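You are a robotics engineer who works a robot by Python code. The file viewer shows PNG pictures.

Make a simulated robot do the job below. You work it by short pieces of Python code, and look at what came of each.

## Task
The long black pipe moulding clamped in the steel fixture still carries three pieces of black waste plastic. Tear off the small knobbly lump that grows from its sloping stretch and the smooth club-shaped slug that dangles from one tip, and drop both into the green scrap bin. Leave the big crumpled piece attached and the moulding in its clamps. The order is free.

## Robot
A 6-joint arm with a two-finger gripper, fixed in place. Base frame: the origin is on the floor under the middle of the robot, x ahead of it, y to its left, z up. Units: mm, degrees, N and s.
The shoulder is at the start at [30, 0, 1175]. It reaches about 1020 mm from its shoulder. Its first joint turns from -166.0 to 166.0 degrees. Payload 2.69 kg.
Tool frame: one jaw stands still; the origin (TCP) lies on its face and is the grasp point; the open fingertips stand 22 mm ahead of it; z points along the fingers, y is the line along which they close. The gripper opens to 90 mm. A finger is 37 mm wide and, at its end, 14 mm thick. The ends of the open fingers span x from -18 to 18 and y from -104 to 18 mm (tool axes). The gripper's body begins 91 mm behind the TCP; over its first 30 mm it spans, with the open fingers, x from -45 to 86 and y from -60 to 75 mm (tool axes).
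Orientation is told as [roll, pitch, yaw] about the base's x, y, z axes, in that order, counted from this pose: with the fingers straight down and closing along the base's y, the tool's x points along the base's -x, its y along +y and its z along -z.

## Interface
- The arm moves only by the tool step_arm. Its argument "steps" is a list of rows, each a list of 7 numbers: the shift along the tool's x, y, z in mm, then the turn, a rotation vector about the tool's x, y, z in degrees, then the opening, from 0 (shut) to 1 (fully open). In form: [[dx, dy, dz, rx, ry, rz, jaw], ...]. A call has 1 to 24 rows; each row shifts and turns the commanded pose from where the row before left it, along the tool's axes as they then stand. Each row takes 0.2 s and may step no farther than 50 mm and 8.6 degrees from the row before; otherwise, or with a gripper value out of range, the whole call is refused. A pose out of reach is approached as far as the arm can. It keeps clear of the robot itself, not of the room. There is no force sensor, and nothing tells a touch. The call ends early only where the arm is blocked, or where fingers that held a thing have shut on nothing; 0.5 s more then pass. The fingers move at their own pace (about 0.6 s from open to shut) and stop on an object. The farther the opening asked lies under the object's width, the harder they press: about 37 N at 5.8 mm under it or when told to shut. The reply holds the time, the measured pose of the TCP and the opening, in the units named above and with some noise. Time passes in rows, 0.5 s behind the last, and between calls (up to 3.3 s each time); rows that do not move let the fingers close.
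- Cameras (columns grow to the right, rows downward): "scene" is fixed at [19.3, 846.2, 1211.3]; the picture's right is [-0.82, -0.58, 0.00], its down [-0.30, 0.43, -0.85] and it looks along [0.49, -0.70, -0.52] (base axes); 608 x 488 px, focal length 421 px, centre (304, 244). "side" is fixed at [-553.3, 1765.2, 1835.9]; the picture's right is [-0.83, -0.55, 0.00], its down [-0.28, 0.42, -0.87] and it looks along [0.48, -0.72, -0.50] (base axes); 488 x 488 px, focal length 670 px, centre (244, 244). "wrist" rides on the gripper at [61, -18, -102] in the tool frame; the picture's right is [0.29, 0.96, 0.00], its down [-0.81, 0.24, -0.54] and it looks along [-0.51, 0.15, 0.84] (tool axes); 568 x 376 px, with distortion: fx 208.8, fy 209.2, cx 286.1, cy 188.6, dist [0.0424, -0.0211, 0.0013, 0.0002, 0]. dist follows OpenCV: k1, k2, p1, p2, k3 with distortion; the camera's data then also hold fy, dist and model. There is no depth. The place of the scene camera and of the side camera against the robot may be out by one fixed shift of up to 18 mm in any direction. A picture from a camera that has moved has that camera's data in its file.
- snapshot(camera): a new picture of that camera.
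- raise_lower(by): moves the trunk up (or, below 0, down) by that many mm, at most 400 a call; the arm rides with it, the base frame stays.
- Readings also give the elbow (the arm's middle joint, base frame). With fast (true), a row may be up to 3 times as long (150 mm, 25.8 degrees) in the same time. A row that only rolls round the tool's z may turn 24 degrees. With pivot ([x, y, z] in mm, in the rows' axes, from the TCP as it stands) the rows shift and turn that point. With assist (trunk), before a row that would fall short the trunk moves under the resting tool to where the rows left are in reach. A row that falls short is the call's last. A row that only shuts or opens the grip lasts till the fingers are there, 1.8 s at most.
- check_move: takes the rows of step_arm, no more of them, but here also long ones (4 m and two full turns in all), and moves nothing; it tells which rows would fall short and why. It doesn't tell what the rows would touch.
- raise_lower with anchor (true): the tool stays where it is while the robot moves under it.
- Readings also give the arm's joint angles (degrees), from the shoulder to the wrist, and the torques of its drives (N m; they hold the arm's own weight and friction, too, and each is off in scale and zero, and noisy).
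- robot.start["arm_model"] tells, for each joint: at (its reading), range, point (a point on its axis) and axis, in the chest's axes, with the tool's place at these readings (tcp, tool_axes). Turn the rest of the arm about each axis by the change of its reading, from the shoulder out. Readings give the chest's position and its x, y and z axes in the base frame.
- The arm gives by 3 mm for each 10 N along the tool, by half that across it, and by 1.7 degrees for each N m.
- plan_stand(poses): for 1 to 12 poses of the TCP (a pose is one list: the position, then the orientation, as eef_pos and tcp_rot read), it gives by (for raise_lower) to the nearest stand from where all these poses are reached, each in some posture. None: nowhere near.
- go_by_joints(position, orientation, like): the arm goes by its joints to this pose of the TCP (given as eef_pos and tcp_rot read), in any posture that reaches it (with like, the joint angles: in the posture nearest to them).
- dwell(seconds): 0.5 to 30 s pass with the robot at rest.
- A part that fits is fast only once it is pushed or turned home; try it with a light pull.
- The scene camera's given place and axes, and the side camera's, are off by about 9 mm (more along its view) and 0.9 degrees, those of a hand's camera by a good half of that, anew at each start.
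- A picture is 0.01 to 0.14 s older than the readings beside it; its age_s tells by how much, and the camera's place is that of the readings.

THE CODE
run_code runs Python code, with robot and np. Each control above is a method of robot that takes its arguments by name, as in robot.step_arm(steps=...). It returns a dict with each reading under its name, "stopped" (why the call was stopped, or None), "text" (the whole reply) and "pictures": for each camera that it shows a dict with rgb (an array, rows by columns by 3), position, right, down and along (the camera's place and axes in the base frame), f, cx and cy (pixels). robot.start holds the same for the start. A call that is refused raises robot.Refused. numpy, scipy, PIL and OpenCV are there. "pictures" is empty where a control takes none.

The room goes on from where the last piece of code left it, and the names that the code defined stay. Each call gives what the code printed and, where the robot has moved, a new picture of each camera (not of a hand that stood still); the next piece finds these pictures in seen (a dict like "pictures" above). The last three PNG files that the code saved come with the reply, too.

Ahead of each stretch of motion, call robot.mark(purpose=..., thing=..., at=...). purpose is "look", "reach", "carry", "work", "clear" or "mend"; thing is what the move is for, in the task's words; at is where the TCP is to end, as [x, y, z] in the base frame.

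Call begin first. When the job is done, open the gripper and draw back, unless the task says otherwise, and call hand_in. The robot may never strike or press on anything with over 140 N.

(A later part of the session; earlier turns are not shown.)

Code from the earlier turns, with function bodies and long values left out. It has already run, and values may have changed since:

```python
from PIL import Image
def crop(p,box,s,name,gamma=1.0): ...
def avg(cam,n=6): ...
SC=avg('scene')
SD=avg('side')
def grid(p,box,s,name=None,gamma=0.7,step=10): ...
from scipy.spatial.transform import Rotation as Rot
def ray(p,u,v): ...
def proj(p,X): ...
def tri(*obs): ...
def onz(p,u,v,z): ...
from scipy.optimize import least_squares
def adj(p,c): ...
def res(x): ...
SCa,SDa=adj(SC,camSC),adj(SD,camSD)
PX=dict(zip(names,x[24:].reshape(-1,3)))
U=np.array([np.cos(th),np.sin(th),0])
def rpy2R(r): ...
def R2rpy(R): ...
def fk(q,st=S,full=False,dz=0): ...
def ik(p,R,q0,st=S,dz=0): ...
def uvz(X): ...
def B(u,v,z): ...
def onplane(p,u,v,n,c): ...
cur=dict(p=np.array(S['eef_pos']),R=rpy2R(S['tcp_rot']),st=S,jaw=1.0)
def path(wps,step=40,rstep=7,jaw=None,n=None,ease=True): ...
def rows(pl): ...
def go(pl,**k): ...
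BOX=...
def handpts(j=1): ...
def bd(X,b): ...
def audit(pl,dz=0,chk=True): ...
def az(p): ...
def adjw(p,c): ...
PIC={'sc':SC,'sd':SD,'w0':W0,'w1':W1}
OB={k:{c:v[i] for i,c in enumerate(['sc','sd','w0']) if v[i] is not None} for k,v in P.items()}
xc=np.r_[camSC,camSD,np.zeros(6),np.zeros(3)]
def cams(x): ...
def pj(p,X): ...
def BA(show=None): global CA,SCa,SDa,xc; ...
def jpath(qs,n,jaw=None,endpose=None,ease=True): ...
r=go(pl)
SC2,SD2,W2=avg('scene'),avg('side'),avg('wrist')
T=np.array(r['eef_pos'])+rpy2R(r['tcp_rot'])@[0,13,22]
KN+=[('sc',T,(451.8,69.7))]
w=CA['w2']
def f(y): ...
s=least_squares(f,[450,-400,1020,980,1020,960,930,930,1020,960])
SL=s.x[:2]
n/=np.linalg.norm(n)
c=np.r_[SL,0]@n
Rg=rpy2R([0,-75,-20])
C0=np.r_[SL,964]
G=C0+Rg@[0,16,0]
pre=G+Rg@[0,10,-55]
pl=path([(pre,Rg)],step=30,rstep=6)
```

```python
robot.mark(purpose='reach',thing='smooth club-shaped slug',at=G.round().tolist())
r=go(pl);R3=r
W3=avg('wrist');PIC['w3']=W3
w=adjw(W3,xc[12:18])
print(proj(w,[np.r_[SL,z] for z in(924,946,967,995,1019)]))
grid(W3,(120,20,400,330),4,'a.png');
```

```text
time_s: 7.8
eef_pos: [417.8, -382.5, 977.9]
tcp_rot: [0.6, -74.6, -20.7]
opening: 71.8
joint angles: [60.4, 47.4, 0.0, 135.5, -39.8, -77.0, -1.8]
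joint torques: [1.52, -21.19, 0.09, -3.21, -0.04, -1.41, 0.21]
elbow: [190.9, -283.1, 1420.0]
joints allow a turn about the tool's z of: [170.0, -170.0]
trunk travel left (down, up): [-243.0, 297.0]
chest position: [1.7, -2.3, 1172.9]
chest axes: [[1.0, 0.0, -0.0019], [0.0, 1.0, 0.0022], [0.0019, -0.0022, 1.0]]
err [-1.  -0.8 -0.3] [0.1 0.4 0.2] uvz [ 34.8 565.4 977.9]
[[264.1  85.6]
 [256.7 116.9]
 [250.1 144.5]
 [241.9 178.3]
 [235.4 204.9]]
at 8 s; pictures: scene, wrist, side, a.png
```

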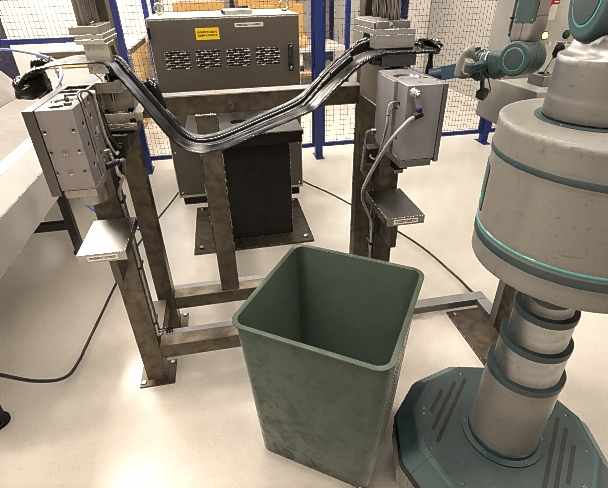

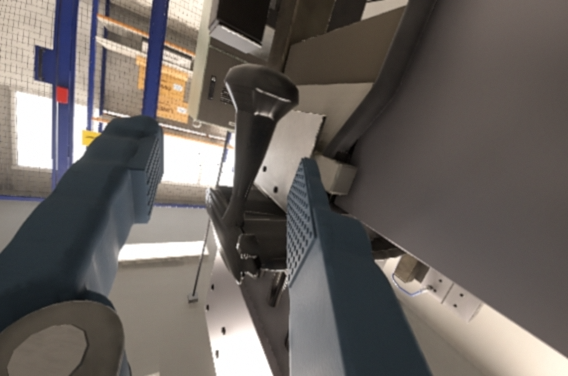

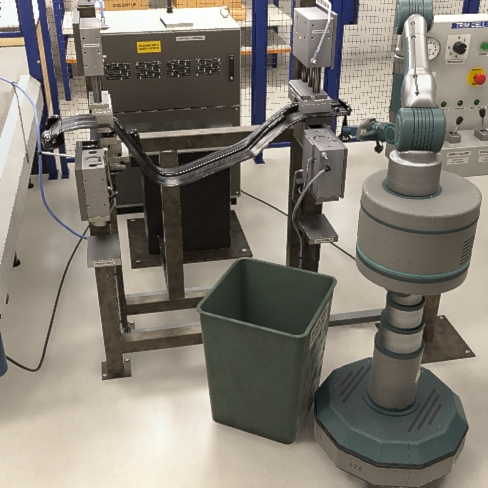

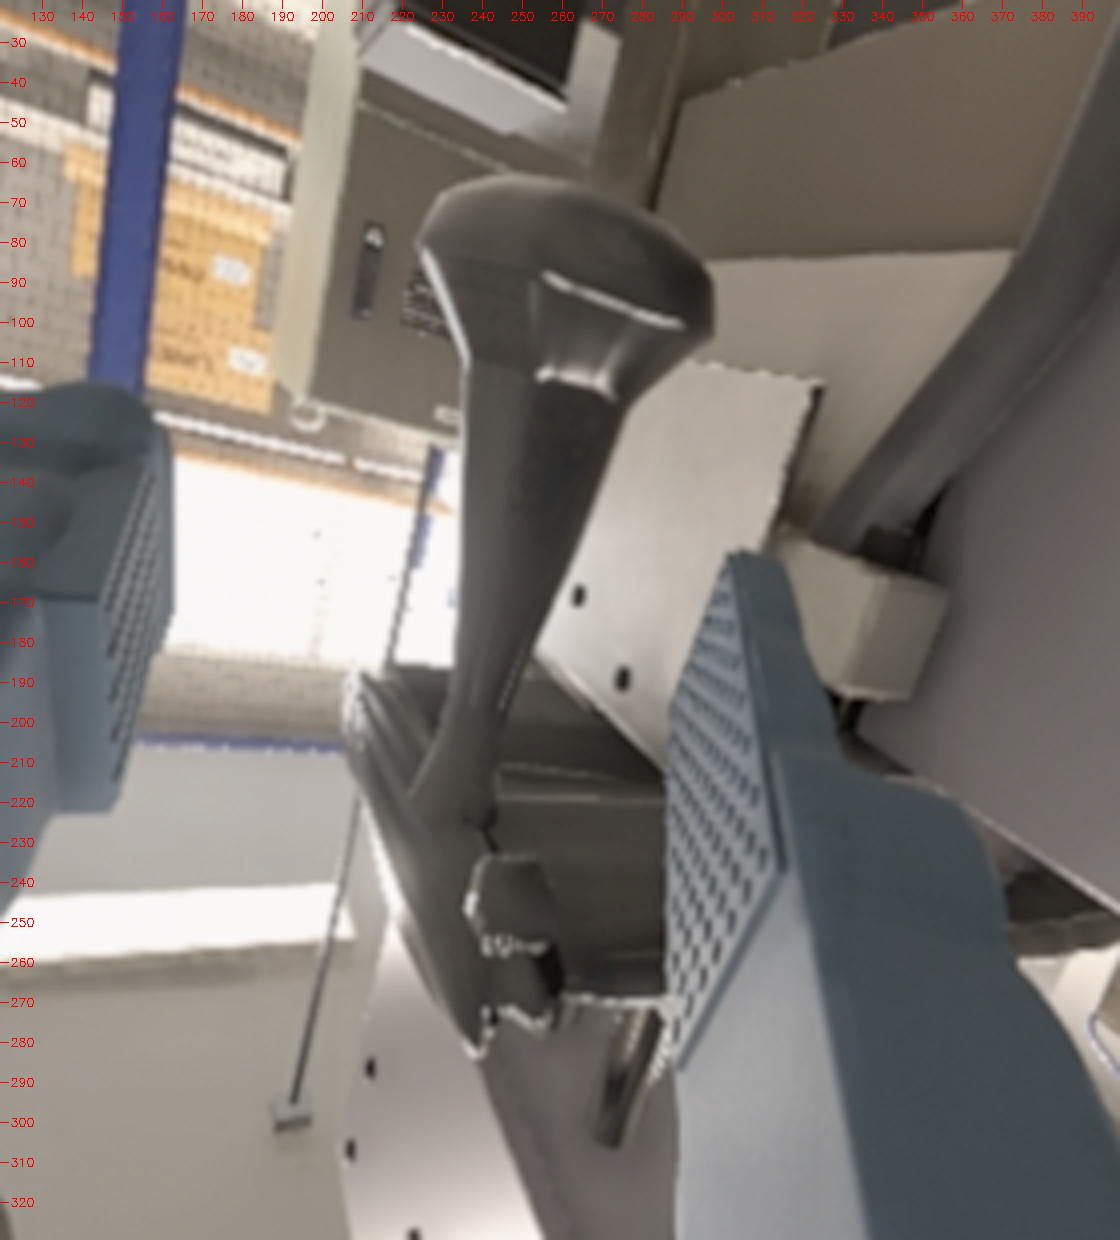

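```python
w2=adjw(W2,xc[12:18]);w3=adjw(W3,xc[12:18])
print(tri((w2,268.8,122.5),(w3,261,88),(SDa,343.6,137.3)))
Xs,e=tri((w2,265.3,140),(w3,256,115.5));print(Xs,e,uvz(Xs))
print(tri((w2,266.3,196.5),(w3,264,168.3)),uvz(tri((w2,266.3,196.5),(w3,264,168.3))[0]))
print('block',uvz(tri((w2,334.5,174),(w3,356.5,168))[0]),'hose',uvz(tri((w2,322,165),(w3,328,156))[0]))
n=Xs-w3['position'];n[2]=0;n/=np.linalg.norm(n);c=Xs@n
for a,b in[((224,81),(298,97)),((236,110),(276,121)),((235,140),(266,148)),((233.5,177),(252,182))]:
    A,Bb=onplane(w3,*a,n,c),onplane(w3,*b,n,c);print(uvz(A),uvz(Bb),np.linalg.norm(A-Bb),Rg.T@((A+Bb)/2-G))
```

```text
(array([ 458.7, -425.4,  925.4]), array([1.1, 0.9, 0.5]))
[ 459.8 -424.8  945.2] [0.2 0.2] [ 35.6 625.  945.2]
(array([ 554.5, -439.6, 1001.9]), array([0.2, 0.2])) [  93.5  701.4 1001.9]
block [117.8 587.6 961.9] hose [ 95.6 594.7 957.8]
[ 11.  635.2 929.8] [ 60.  614.8 923.7] 53.430699737365536 [ 36.  -16.7   9.8]
[ 21.8 630.7 945.7] [ 49.6 619.1 944.6] 30.16901288867138 [ 18.1 -16.4   5. ]
[ 25.3 629.3 966.9] [ 47.7 620.  966.3] 24.235465983542007 [ -2.5 -15.6  -0.5]
[ 29.9 627.3 995.7] [ 44.  621.5 996.1] 15.237186692049972 [-30.9 -15.1  -8.1]
at 8 s; pictures: none, as the robot has not moved
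```

```python
G2=G+Rg@[-1.5,-0.5,4]
p0=cur['p']
pl=[(G2+Rg@[1,9,-45],Rg,.7),(G2+Rg@[0.5,6,-23],Rg,.6),(G2+Rg@[0,3,-7],Rg,.55),(G2,Rg,.5),(G2,Rg,0)]
r=go(pl);R4=r
grid(r['pictures']['wrist'],(120,20,420,330),4,'a.png');
```

```text
time_s: 10.1
eef_pos: [468.5, -411.3, 963.7]
tcp_rot: [0.6, -74.9, -20.5]
opening: 27.0
joint angles: [56.3, 50.8, 0.0, 126.2, -36.9, -72.7, 1.9]
joint torques: [0.64, -23.19, 0.57, -5.02, -0.11, -1.59, 0.13]
elbow: [217.0, -284.3, 1398.4]
joints allow a turn about the tool's z of: [170.0, -170.0]
trunk travel left (down, up): [-243.0, 297.0]
chest position: [1.8, -2.5, 1172.9]
chest axes: [[1.0, 0.0002, -0.002], [-0.0002, 1.0, 0.0025], [0.002, -0.0025, 1.0]]
err [-0.6 -0.1 -0.7] [-0.1  0.1  0.1] uvz [ 51.3 621.3 963.7]
Traceback (most recent call last):
  File "code23", line 6, in <module>
    grid(r['pictures']['wrist'],(120,20,420,330),4,'a.png');
         ~~~~~~~~~~~~~^^^^^^^^^
KeyError: 'wrist'
at 10 s; pictures: scene, wrist, side
```

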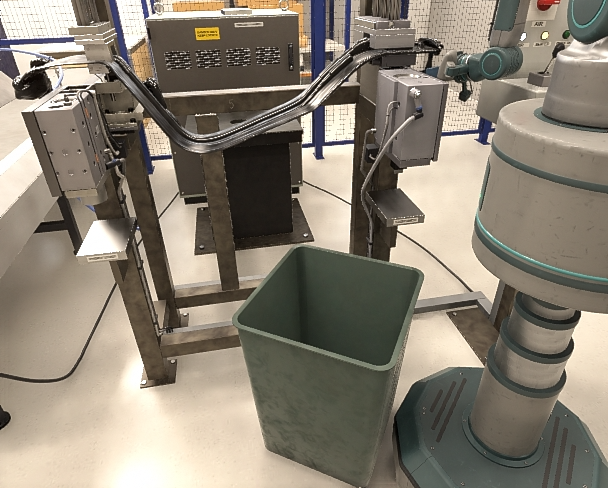

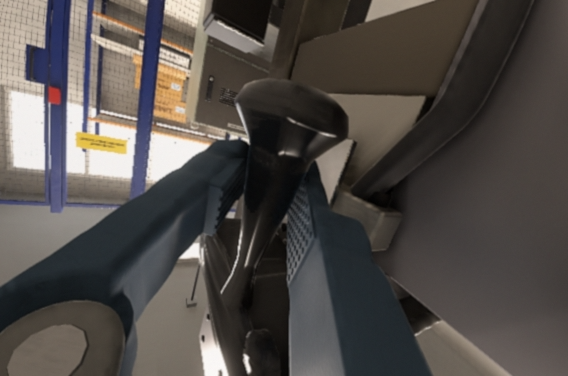

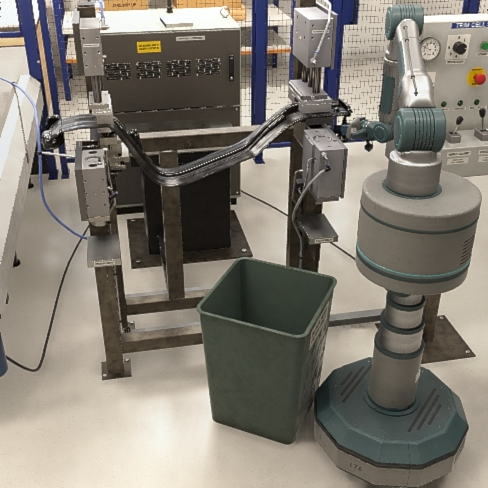

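```python
W4=avg('wrist',3)
robot.mark(purpose='work',thing='smooth club-shaped slug',at=(G2+[0,0,-30]).round().tolist())
pl=[(G2+[0,0,-d],Rg,0) for d in(3,6,9,12)]
r=go(pl);R5=r
W5=avg('wrist',3)
Image.fromarray(np.hstack([grid(w,(170,50,380,376),3.5,gamma=.55) for w in(W4,W5)])).save('a.png')
```

```text
time_s: 11.4
eef_pos: [468.5, -410.7, 954.2]
tcp_rot: [0.3, -74.8, -20.3]
opening: 27.0
joint angles: [56.4, 52.4, 0.0, 125.7, -36.8, -73.5, 1.2]
joint torques: [0.53, -24.24, -0.46, -3.85, 0.13, -1.58, 0.18]
elbow: [222.0, -286.1, 1390.8]
joints allow a turn about the tool's z of: [170.0, -170.0]
trunk travel left (down, up): [-243.0, 297.0]
chest position: [1.9, -2.5, 1172.9]
chest axes: [[1.0, 0.0, -0.0021], [0.0, 1.0, 0.0024], [0.0021, -0.0024, 1.0]]
err [-0.6  0.5  1.8] [-0.   0.2  0.1] uvz [ 51.7 620.9 954.2]
at 11 s; pictures: scene, wrist, side, a.png
```

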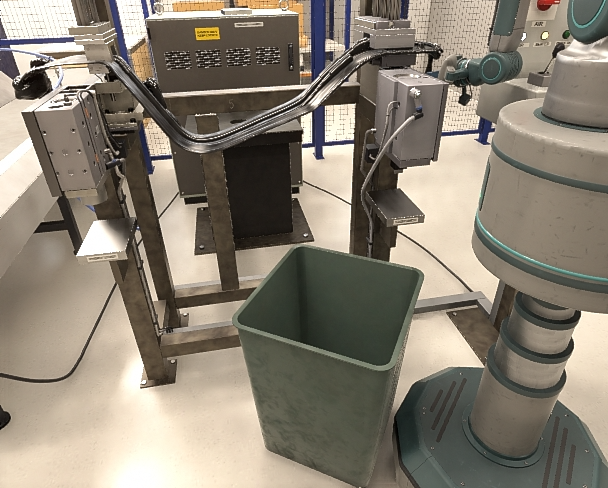

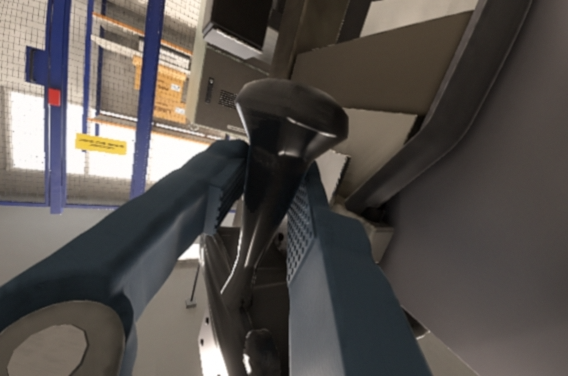

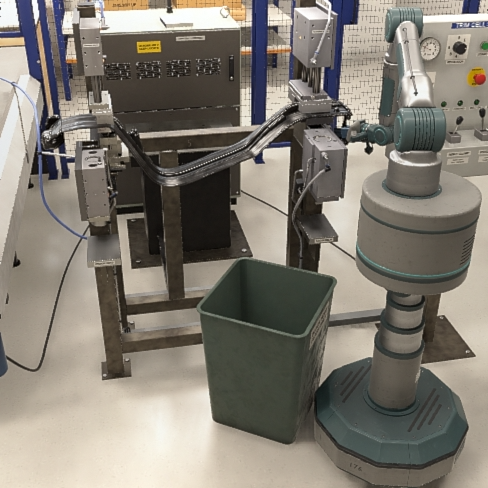

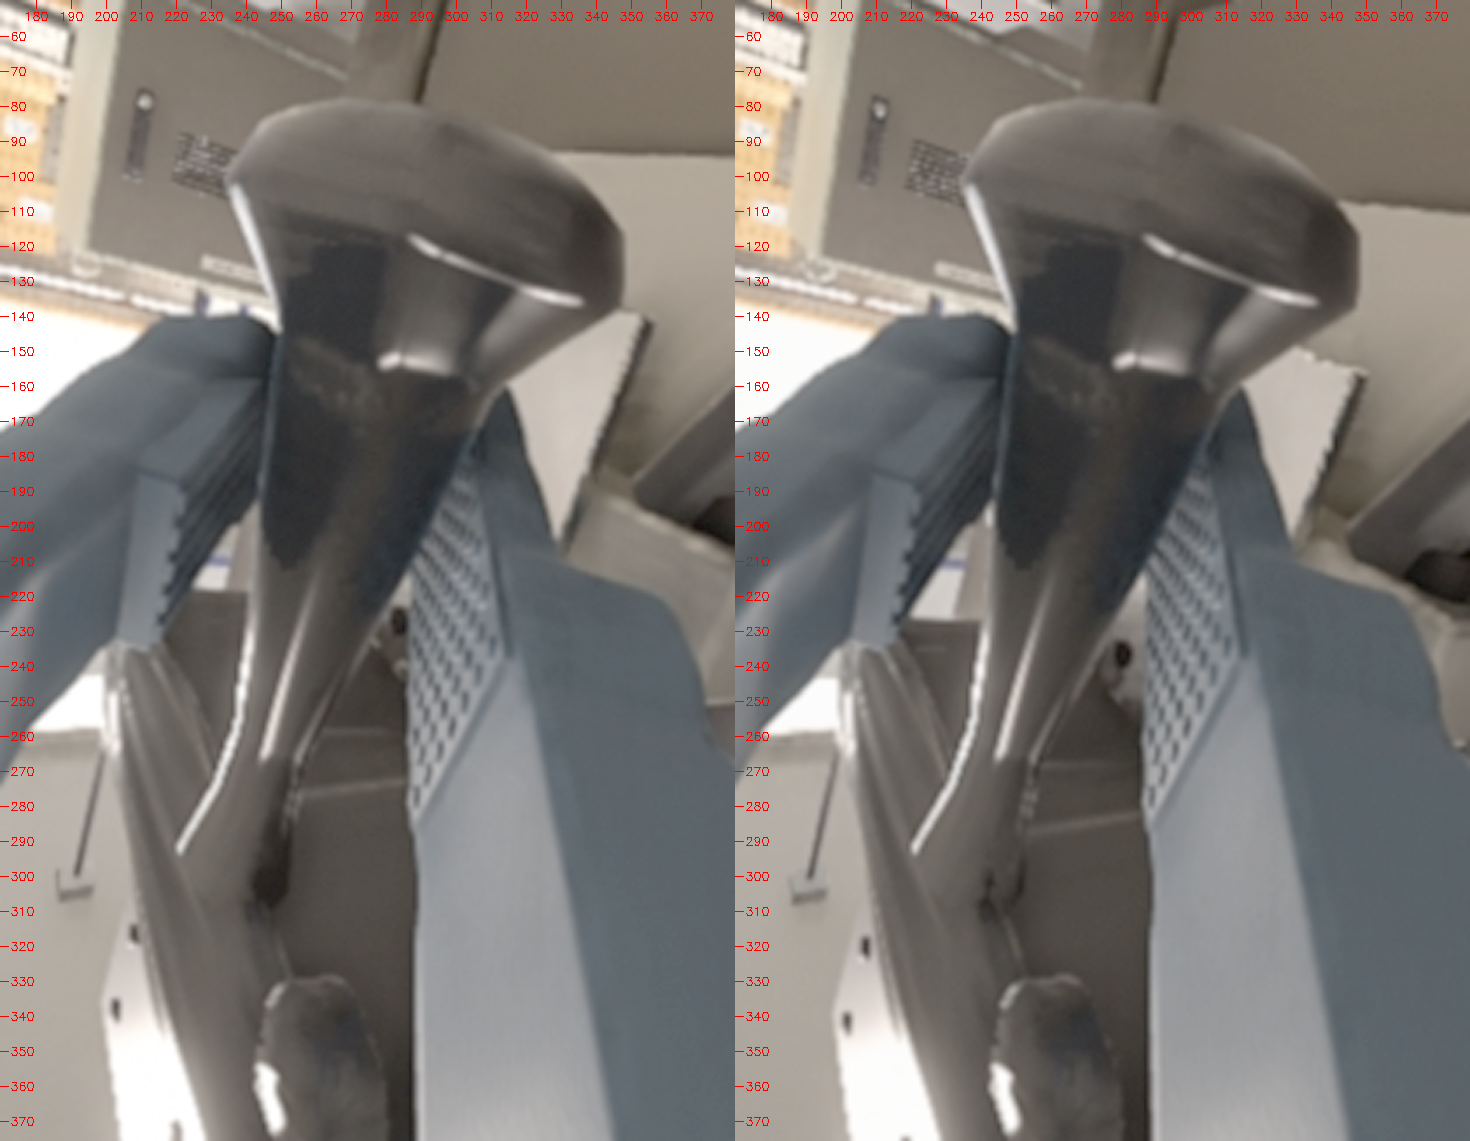

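```python
SC5,SD5=avg('scene'),avg('side')
Image.fromarray(np.hstack([grid(w,(400,25,460,85),12) for w in(SC,SC5)])).save('a.png')
Image.fromarray(np.hstack([grid(w,(315,90,375,150),12) for w in(SD,SD5)])).save('b.png')
r=robot.snapshot(camera='wrist');print({k:v for k,v in r.items() if k!='pictures'})
print(W4['position'],W5['position'])
```

```text
{'stopped': None, 'text': 'taken', 'taken': ''}
[ 354.8 -390.2  932.3] [ 352.9 -389.8  922.2]
at 11 s; pictures: a.png, b.png
```

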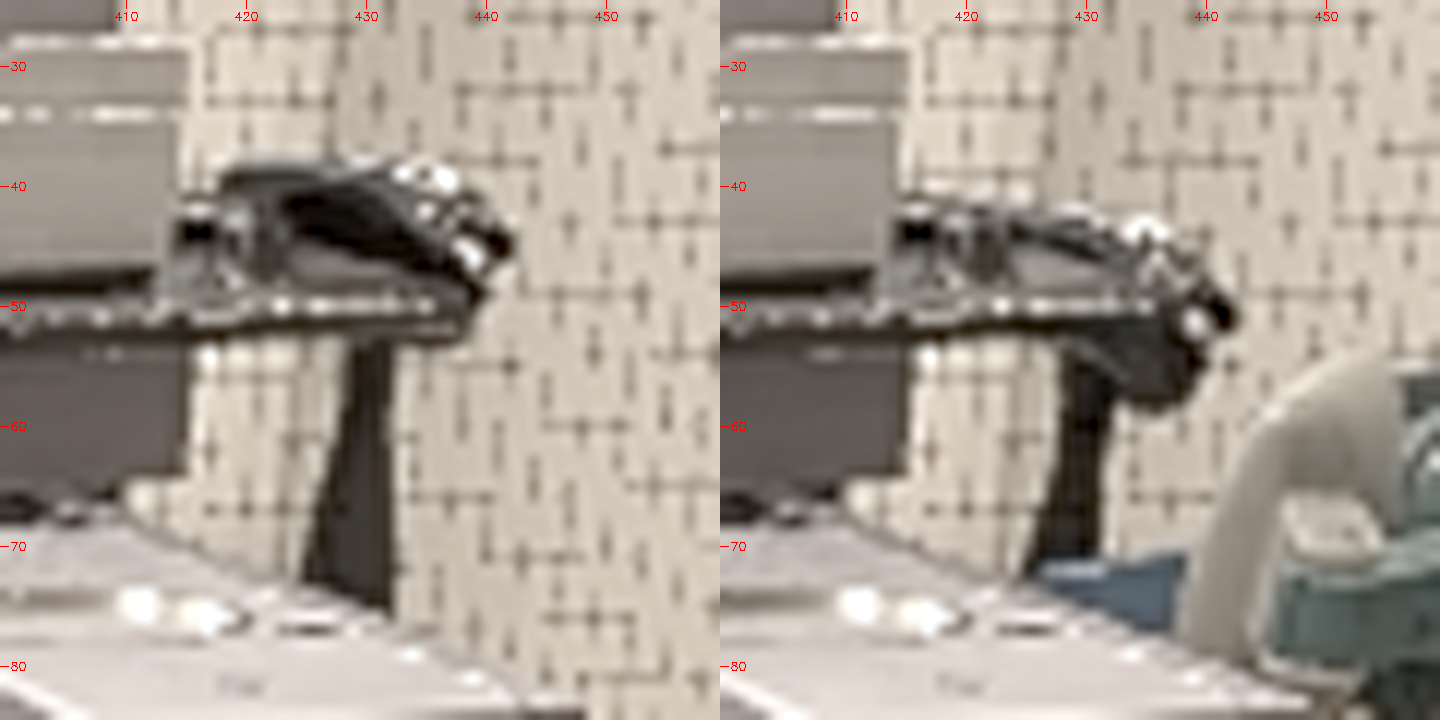

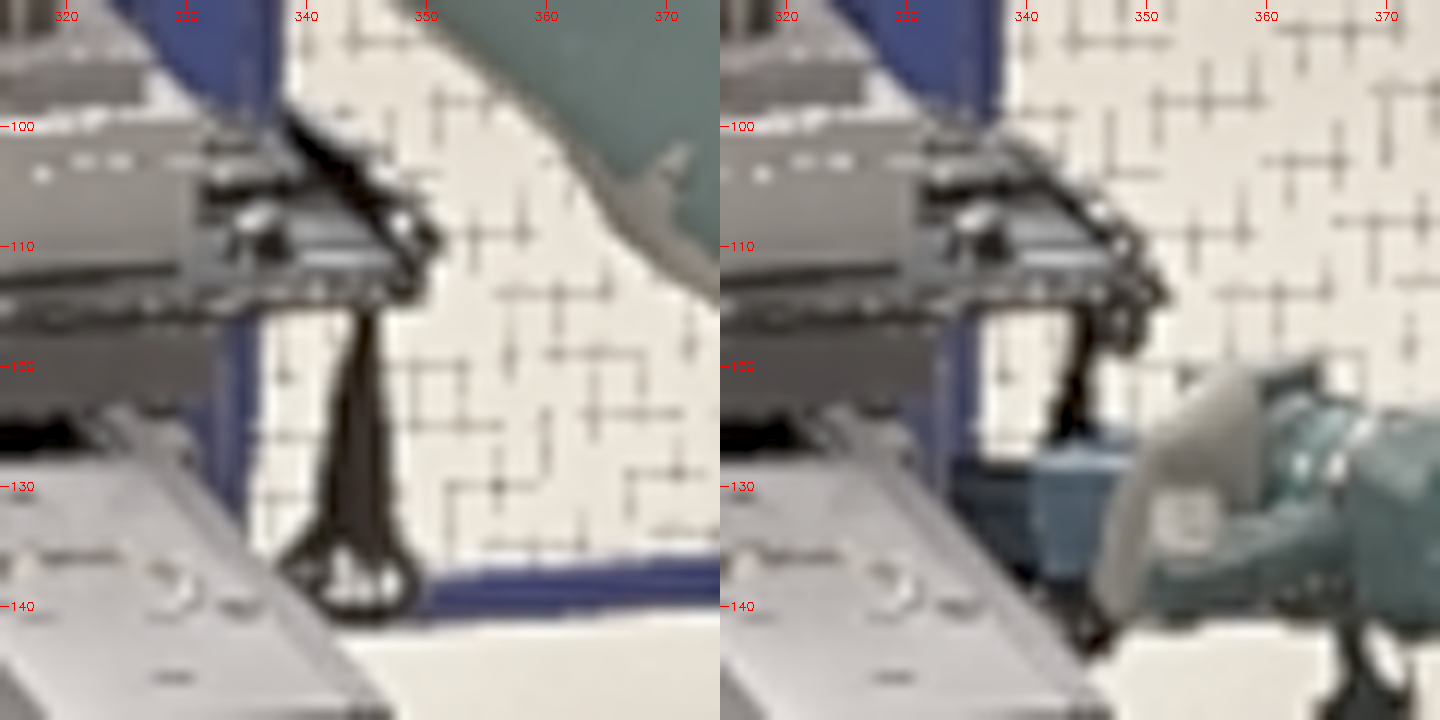

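```python
BOX['desk']=((-700,-140),(378,640),(845,956));BOX['panel']=((-700,-140),(505,640),(845,1400));BOX['joy']=((-700,-190),(420,515),(945,1075))
E=G2+B(-22,-5,-40)
pl=path([(E,[0,-71,-24])],step=8,rstep=3)
audit(pl,chk=False)
robot.mark(purpose='work',thing='smooth club-shaped slug',at=E.round().tolist())
r=go(pl);R6=r
SC6,SD6,W6=avg('scene',3),avg('side',3),avg('wrist',3)
Image.fromarray(np.hstack([grid(SC6,(400,25,480,105),9),grid(SD6,(315,90,395,170),9)])).save('a.png')
```

```text
[ 50. 621. 950.] [  0. -75. -20.] [ 56.  53. 125. -36. -73.   1.] e0 hand 22 boxR arm 47 desk
[ 45. 620. 944.] [  0. -74. -21.] [ 56.  53. 125. -35. -73.   1.] e0 hand 21 boxR arm 45 desk
[ 41. 619. 938.] [  0. -73. -22.] [ 56.  54. 125. -34. -72.   0.] e0 hand 21 boxR arm 42 desk
[ 36. 618. 933.] [  0. -72. -23.] [ 56.  54. 125. -34. -72.   0.] e0 hand 22 boxR arm 40 desk
[ 32. 617. 927.] [  0. -71. -24.] [ 57.  54. 125. -33. -71.  -0.] e0 hand 24 boxR arm 38 desk
[ 30. 617. 924.] [  0. -71. -24.] [ 57.  55. 125. -33. -71.  -0.] e0 hand 25 boxR arm 37 desk
time_s: 12.8
eef_pos: [449.3, -423.6, 924.1]
tcp_rot: [0.8, -70.9, -24.7]
opening: 27.0
joint angles: [57.4, 54.3, 0.0, 125.8, -33.5, -71.1, 0.2]
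joint torques: [-0.01, -24.08, 0.11, -3.68, 0.05, -1.68, 0.15]
elbow: [218.0, -297.2, 1379.8]
joints allow a turn about the tool's z of: [170.0, -170.0]
trunk travel left (down, up): [-243.0, 297.0]
chest position: [1.8, -2.6, 1172.9]
chest axes: [[1.0, 0.0, -0.0021], [0.0, 1.0, 0.0025], [0.0021, -0.0025, 1.0]]
err [-0.5 -0.7 -0.3] [-0.1  0.1  0.2] uvz [ 28.9 616.8 924.1]
at 13 s; pictures: scene, wrist, side, a.png
```

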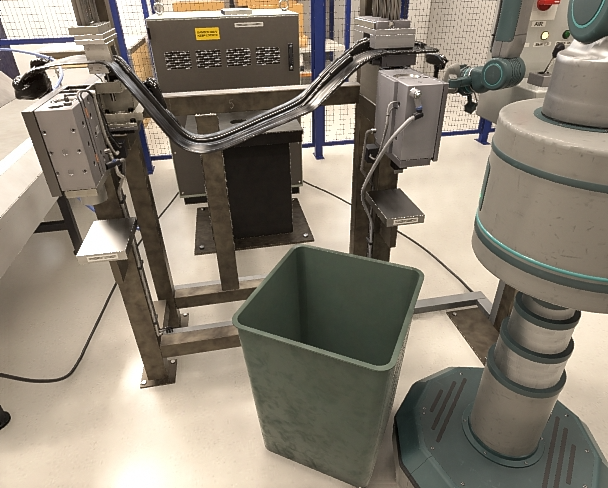

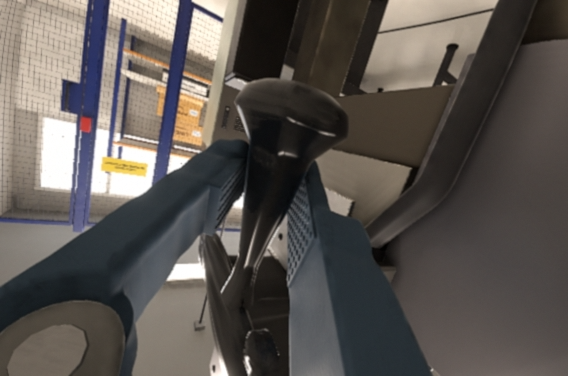

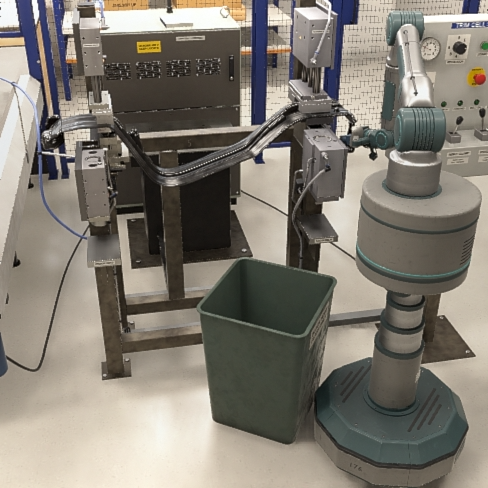

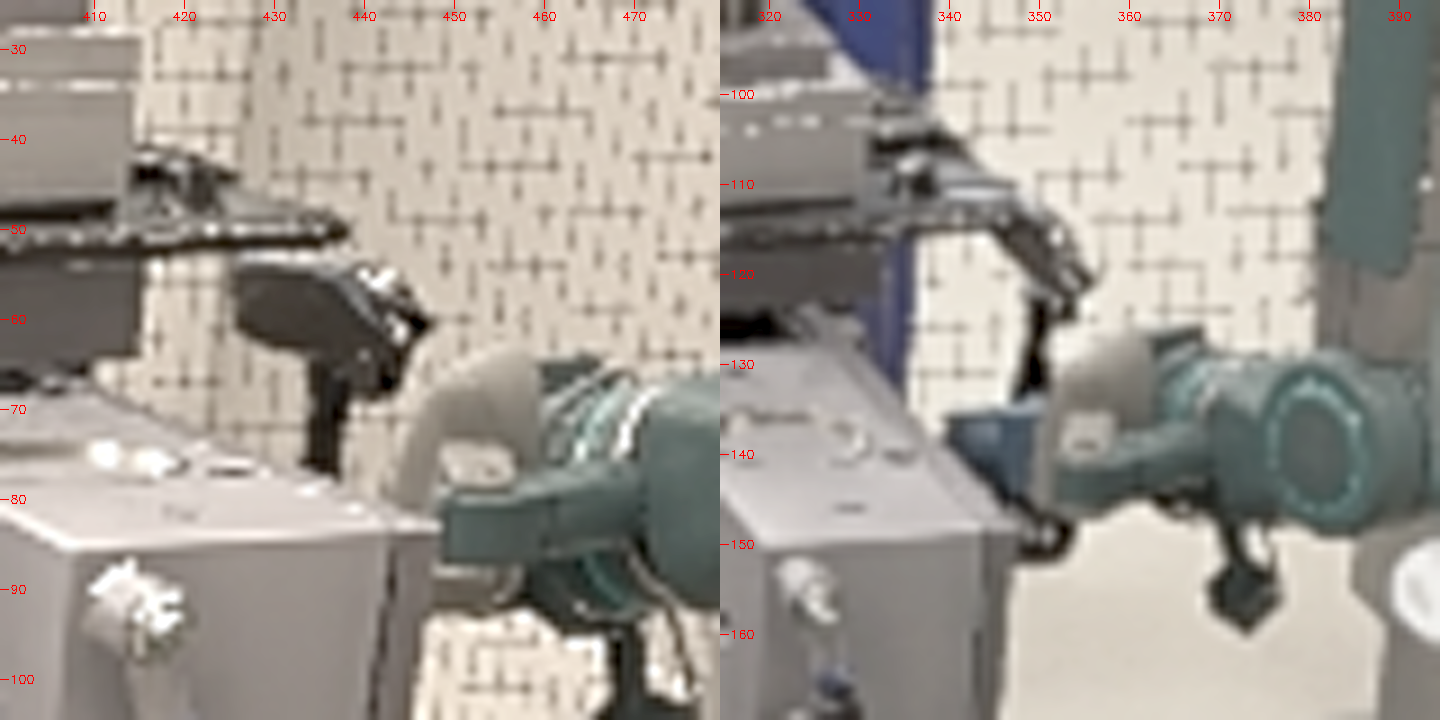

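```python
held=np.array([Rg.T@(B(u,v,z)-G2) for u in(18,52) for v in(572,690) for z in(1020,1060)]+[Rg.T@(B(35+a,625+b,912)-G2) for a,b in[(26,0),(-26,0),(0,26),(0,-26)]])
_hp=handpts
def handpts(j=1):return np.vstack([_hp(max(j,.3)),held]) if held is not None else _hp(j)
BOX['tip']=((33,300),(578,700),(1024,1055))
st=cur['st'];q=st['joint angles'];Q=[]
bin_c=np.array([445,118,545.])
w4,w5=B(270,400,1120),B(392,300,950)
for p,o in[(B(-5,545,975),[0,-58,-30]),(B(0,482,1062),[0,-45,-35]),(B(100,440,1128),[0,-39,-33]),(w4,[0,-36,az(w4)]),(w5,[0,-28,az(w5)]),(bin_c,[0,-15,az(bin_c)])]:
    q,e=ik(p,rpy2R(o),q,st)
    if len(Q)>=3:
        q,e=ik(p,rpy2R(o),[q[0],q[1],0,q[3],0,q[5],0],st)
    print(q,e);Q.append(q.copy())
```

```text
[ 59.4  37.1   0.  139.4 -30.5 -55.    1.9] 3.421266861577684e-05
[ 55.5  11.8   0.  146.1 -35.3 -25.2  17.7] 9.296306920005371e-05
[ 35.8  -3.9   0.  145.3 -76.6  -1.7  74.3] 0.004927782660643289
[ 12.    1.3   0.  139.7 -12.4   3.1  13. ] 0.0005618024970216243
[ -7.5  28.    0.  137.9   1.7 -13.9  -1.2] 1.2208450185214308e-05
[-16.1  87.9   0.  103.4   0.5 -26.2  -0.2] 1.2455384093603122e-06
at 13 s; pictures: none, as the robot has not moved
```

```python
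Q[2]=np.array([36.5,-3,0,146,-12,-5,10]);Q[3]=np.array([13,1,0,143,0,-6,0])
Q[4]=np.array([-7.5,28,0,137.9,0,-14,0])
pl=jpath(Q,28,jaw=0)
rr=np.array(rows(pl));print(np.linalg.norm(rr[:,:3],axis=1),np.linalg.norm(rr[:,3:6],axis=1))
audit(pl,chk=False)
```

```text
[23.7 43.5 40.2 46.5 41.  35.3 48.1 50.4 44.9 44.2 42.4 39.3 38.1 43.4
 47.5 48.5 45.9 39.8 37.2 37.6 38.7 40.2 41.9 43.8 45.8 47.9 50.1 25.9] [4.  7.  5.5 6.7 5.2 3.8 1.6 3.2 4.9 5.3 5.3 4.9 4.6 4.9 5.  4.8 4.3 3.4
 2.8 2.4 2.1 1.8 1.6 1.3 1.1 0.9 0.7 0.3]
[ 18. 599. 934.] [  2. -68. -28.] [ 58.  51. 129. -32. -68.   0.] e0 hand 18 tip arm 47 desk
[  3. 564. 956.] [  1. -61. -30.] [ 59.  43. 136. -30. -60.   1.] e0 hand 35 tip arm 81 desk
[ -2. 539. 987.] [ -0. -56. -30.] [ 59.  34. 140. -30. -51.   3.] e0 hand 40 tip arm 99 joy
[   1.  510. 1023.] [  2. -50. -35.] [ 57.  23. 144. -32. -38.  11.] e0 hand 44 tip arm 136 panel
[   3.  486. 1056.] [  1. -45. -36.] [ 55.  13. 146. -34. -27.  17.] e0 hand 48 tip arm 154 panel
[  14.  477. 1089.] [ -4. -44. -33.] [ 51.   6. 146. -29. -17.  15.] e0 hand 62 tip arm 172 panel
[  51.  464. 1117.] [ -3. -42. -35.] [ 43.  -0. 146. -17.  -9.  11.] e0 hand 61 clampR arm 204 panel
[  98.  451. 1127.] [ -0. -42. -34.] [ 36.  -3. 146.  -8.  -5.   6.] e0 hand 23 clampR arm 227 clampR
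[ 143.  443. 1128.] [  0. -42. -30.] [ 30.  -2. 145.  -4.  -5.   4.] e0 hand 29 clampR arm 229 clampR
[ 186.  434. 1128.] [  1. -42. -24.] [ 24.  -1. 145.  -2.  -5.   2.] e0 hand 39 clampR arm 234 clampR
[ 227.  423. 1126.] [  0. -42. -19.] [ 18.  -0. 144.   0.  -6.  -0.] e0 hand 48 clampR arm 238 boxR
[ 264.  410. 1123.] [  0. -42. -14.] [ 14.   1. 143.   1.  -6.  -1.] e0 hand 64 boxR arm 236 boxR
[ 297.  394. 1112.] [  0. -41.  -9.] [  9.   3. 142.   1.  -7.  -1.] e0 hand 69 boxR arm 228 boxR
[ 328.  375. 1089.] [  0. -39.  -5.] [  5.   7. 141.   0.  -8.  -0.] e0 hand 69 boxR arm 212 boxR
[ 355.  354. 1056.] [  0. -37.  -1.] [  1.  12. 140.   0.  -9.  -0.] e0 hand 76 boxR arm 190 boxR
[ 376.  331. 1019.] [  0. -34.   3.] [ -3.  18. 140.   0. -11.  -0.] e0 hand 63 boxR arm 167 boxR
[389. 312. 979.] [  0. -30.   6.] [ -6.  24. 139.  -0. -13.   0.] e0 hand 65 boxR arm 145 boxR
[396. 298. 943.] [  0. -28.   8.] [ -8.  29. 137.  -0. -14.   0.] e0 hand 76 boxR arm 126 boxR
[402. 287. 908.] [  0. -25.   9.] [ -9.  35. 136.  -0. -15.   0.] e0 hand 76 boxR arm 110 boxR
[408. 278. 872.] [  0. -23.  11.] [-11.  40. 133.   0. -17.  -0.] e0 hand 85 boxR arm 98 boxR
[415. 270. 834.] [  0. -22.  12.] [-12.  46. 131.   0. -18.  -0.] e0 hand 95 boxR arm 92 boxR
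[420. 263. 795.] [  0. -20.  13.] [-13.  52. 127.   0. -19.  -0.] e0 hand 104 boxR arm 94 boxR
[424. 256. 754.] [  0. -19.  14.] [-14.  58. 124.   0. -21.  -0.] e0 hand 111 boxR arm 101 boxR
[426. 249. 711.] [  0. -18.  15.] [-15.  64. 120.   0. -22.  -0.] e0 hand 116 boxR arm 107 boxR
[424. 242. 665.] [  0. -17.  15.] [-15.  71. 116.   0. -23.  -0.] e0 hand 118 boxR arm 111 boxR
[419. 236. 618.] [  0. -16.  16.] [-16.  78. 111.   0. -24.  -0.] e0 hand 127 boxR arm 112 boxR
[409. 228. 570.] [  0. -15.  16.] [-16.  84. 106.   0. -26.  -0.] e0 hand 148 boxR arm 109 boxR
[402. 224. 545.] [  0. -15.  16.] [-16.  88. 103.   1. -26.  -0.] e0 hand 163 boxR arm 108 boxR
at 13 s; pictures: none, as the robot has not moved
```

```python
def retime(dense,w):
    P_=np.array([cur['p']]+[d[0] for d in dense]);Rs=[cur['R']]+[d[1] for d in dense]
    ds=[max(np.linalg.norm(P_[i+1]-P_[i])/50,np.degrees(Rot.from_matrix(Rs[i].T@Rs[i+1]).magnitude())/8.6) for i in range(len(dense))]
    s=np.cumsum(ds);t=np.cumsum(w)/np.sum(w)*s[-1]
    return [dense[int(np.argmin(abs(s-x)))] for x in t]
Q[2][5]=-4
dense=jpath(Q,900,jaw=0,ease=False)
pl=retime(dense,[20,36,42,42,36,20, 24,40]+[47]*18+[42,32,16])
rr=np.array(rows(pl));print(len(pl),np.linalg.norm(rr[:,:3],axis=1).max(),np.linalg.norm(rr[:,3:6],axis=1).max())
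assert np.linalg.norm(rr[:,:3],axis=1).max()<49.8
robot.mark(purpose='carry',thing='smooth club-shaped slug',at=bin_c.tolist())
r=go(pl[:6])
if r['stopped'] is None and r['opening']>22 and np.linalg.norm(np.array(r['eef_pos'])-cur['p'])<6:
    r=go(pl[6:])
```

```text
29 47.08120671066135 5.971282602707104
time_s: 14.5
eef_pos: [342.5, -352.6, 1054.6]
tcp_rot: [1.6, -45.5, -36.2]
opening: 27.0
joint angles: [56.2, 14.0, 0.0, 145.2, -36.3, -27.3, 18.7]
joint torques: [1.34, -13.28, -0.15, -8.74, 0.12, -1.32, 0.1]
elbow: [104.5, -113.8, 1558.9]
joints allow a turn about the tool's z of: [150.0, -190.0]
trunk travel left (down, up): [-243.0, 297.0]
chest position: [1.8, -1.0, 1173.4]
chest axes: [[1.0, -0.0001, -0.0014], [0.0001, 1.0, 0.0013], [0.0014, -0.0013, 1.0]]
err [ 1.1 -3.5  1.9] [0.  0.3 0.2] uvz [   1.4  491.6 1054.6]
time_s: 20.2
eef_pos: [445.8, 116.3, 546.4]
tcp_rot: [0.0, -14.9, 15.6]
opening: 27.0
joint angles: [-15.7, 87.5, 0.0, 104.5, 0.1, -27.1, 0.0]
joint torques: [0.4, -24.65, -0.18, 0.46, 0.04, -0.57, 0.31]
elbow: [423.0, 109.9, 1153.6]
joints allow a turn about the tool's z of: [170.0, -170.0]
trunk travel left (down, up): [-243.0, 297.0]
chest position: [4.0, 2.1, 1174.2]
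chest axes: [[1.0, 0.0, -0.0033], [0.0, 1.0, -0.0008], [0.0033, 0.0008, 1.0]]
err [ 0.8 -1.7  1.4] [0.  0.1 0.2] uvz [401.5 226.  546.4]
at 20 s; pictures: scene, wrist, side
```

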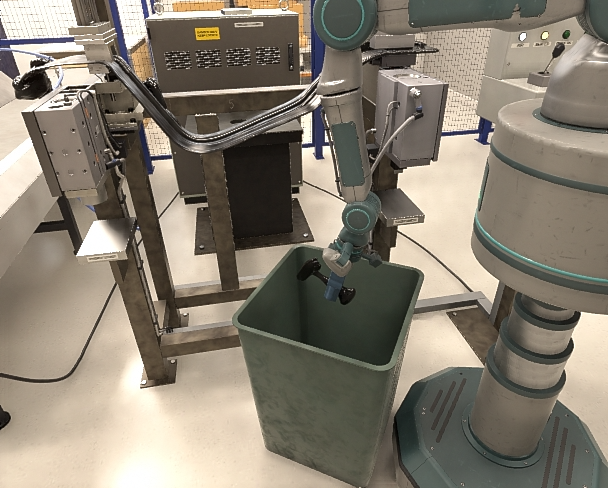

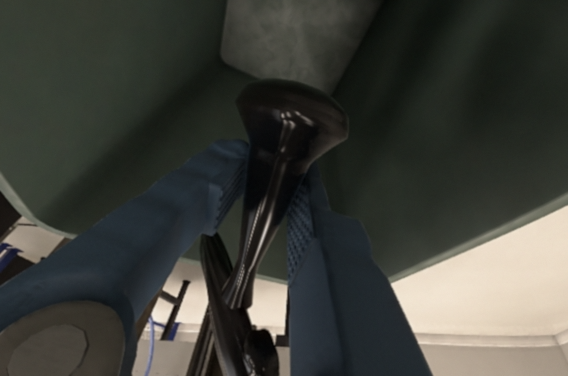

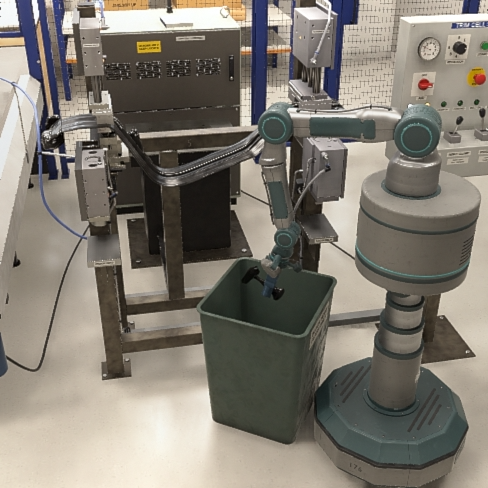

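```python
robot.mark(purpose='clear',thing='smooth club-shaped slug',at=bin_c.tolist())
r=go([(cur['p'],cur['R'],.8)]);held=None
W7=avg('wrist',3);grid(W7,(0,0,568,376),2,'a.png',gamma=.5,step=20);
```

```text
time_s: 21.2
eef_pos: [445.5, 116.1, 546.8]
tcp_rot: [0.0, -14.8, 15.6]
opening: 72.2
joint angles: [-15.7, 87.4, 0.0, 104.5, 0.2, -26.9, 0.0]
joint torques: [0.59, -23.43, 0.35, -0.99, 0.08, -0.46, 0.1]
elbow: [423.0, 109.9, 1153.6]
joints allow a turn about the tool's z of: [170.0, -170.0]
trunk travel left (down, up): [-243.0, 297.0]
chest position: [3.9, 2.1, 1174.2]
chest axes: [[1.0, 0.0, -0.0032], [0.0, 1.0, -0.0008], [0.0032, 0.0008, 1.0]]
err [ 0.5 -1.9  1.8] [0.  0.2 0.2] uvz [401.1 226.  546.8]
at 21 s; pictures: scene, wrist, side, a.png
```

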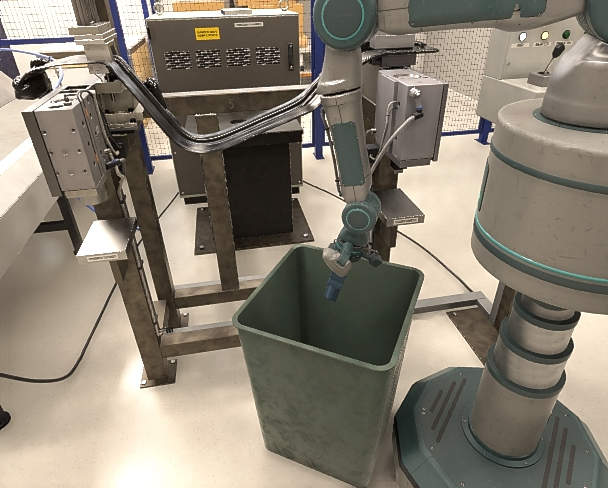

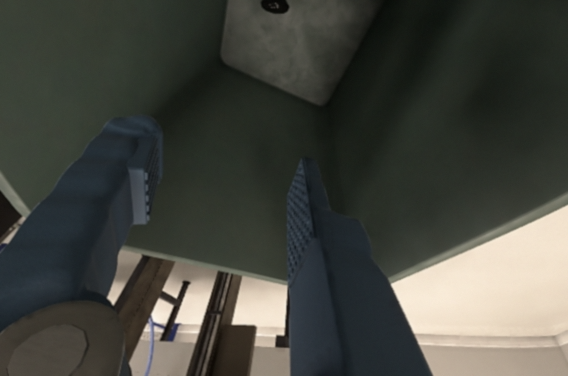

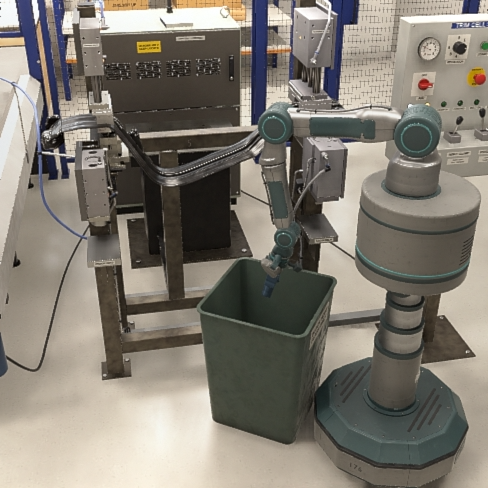

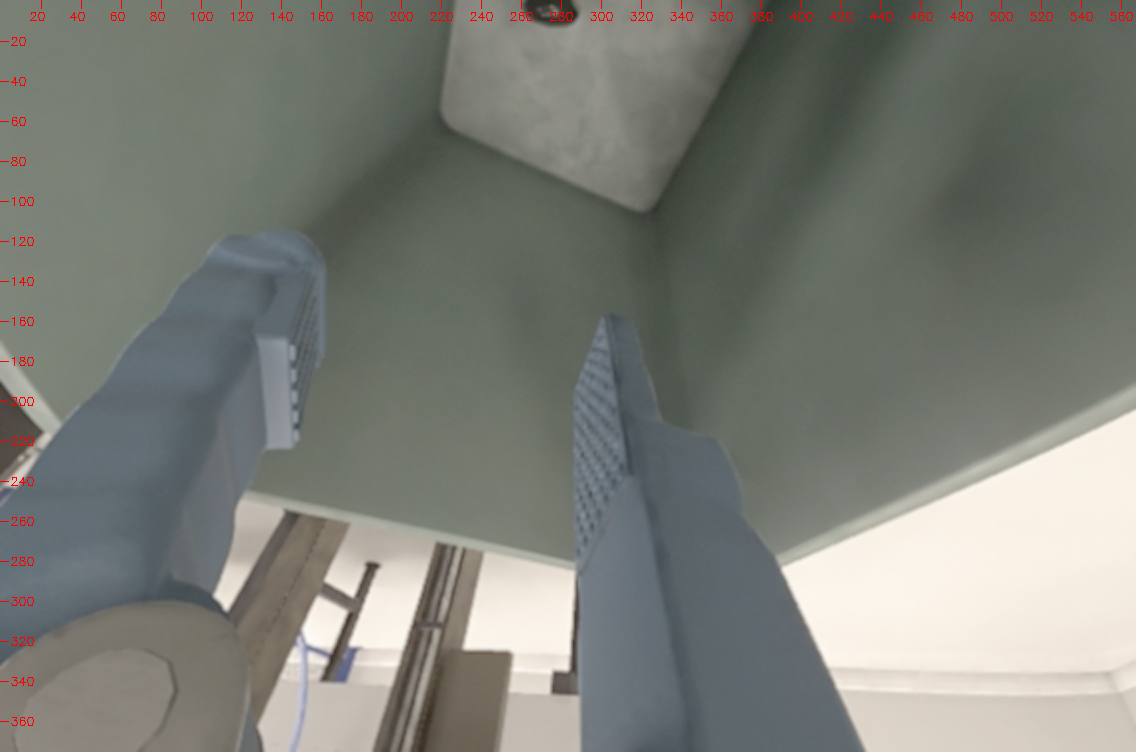

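```python
print(proj(CA['w2'],[PX['lump'],PX['lumptop']]))
grid(W2,(430,220,550,300),12,'a.png',gamma=.6,step=5);
for px in[(459,243),(465,249),(475,246),(480,246),(490,246),(525,255)]:print(px,[uvz(onplane(CA['w2'],*px,U,u)) for u in(800,815,850)])
Image.fromarray(np.hstack([grid(SC,(135,70,180,125),16,gamma=.5,step=5),grid(SD,(115,120,160,175),16,gamma=.5,step=5)])).save('b.png')
```

```text
[[464.4 244.6]
 [460.7 247.4]]
(459, 243) [array([800. , 688.8, 976.1]), array([815. , 693.8, 975.3]), array([850. , 705.4, 973.3])]
(465, 249) [array([800. , 672.1, 990.9]), array([815. , 676.7, 990.3]), array([850. , 687.6, 989. ])]
(475, 246) [array([800. , 649.2, 975.7]), array([815. , 653.5, 974.9]), array([850. , 663.4, 972.9])]
(480, 246) [array([800. , 637.8, 972.8]), array([815. , 641.9, 971.9]), array([850. , 651.4, 969.8])]
(490, 246) [array([800. , 615.9, 967.3]), array([815. , 619.6, 966.3]), array([850. , 628.2, 964. ])]
(525, 255) [array([800. , 545.1, 974. ]), array([815. , 547.5, 973.1]), array([850. , 553.2, 971. ])]
at 21 s; pictures: a.png, b.png
```

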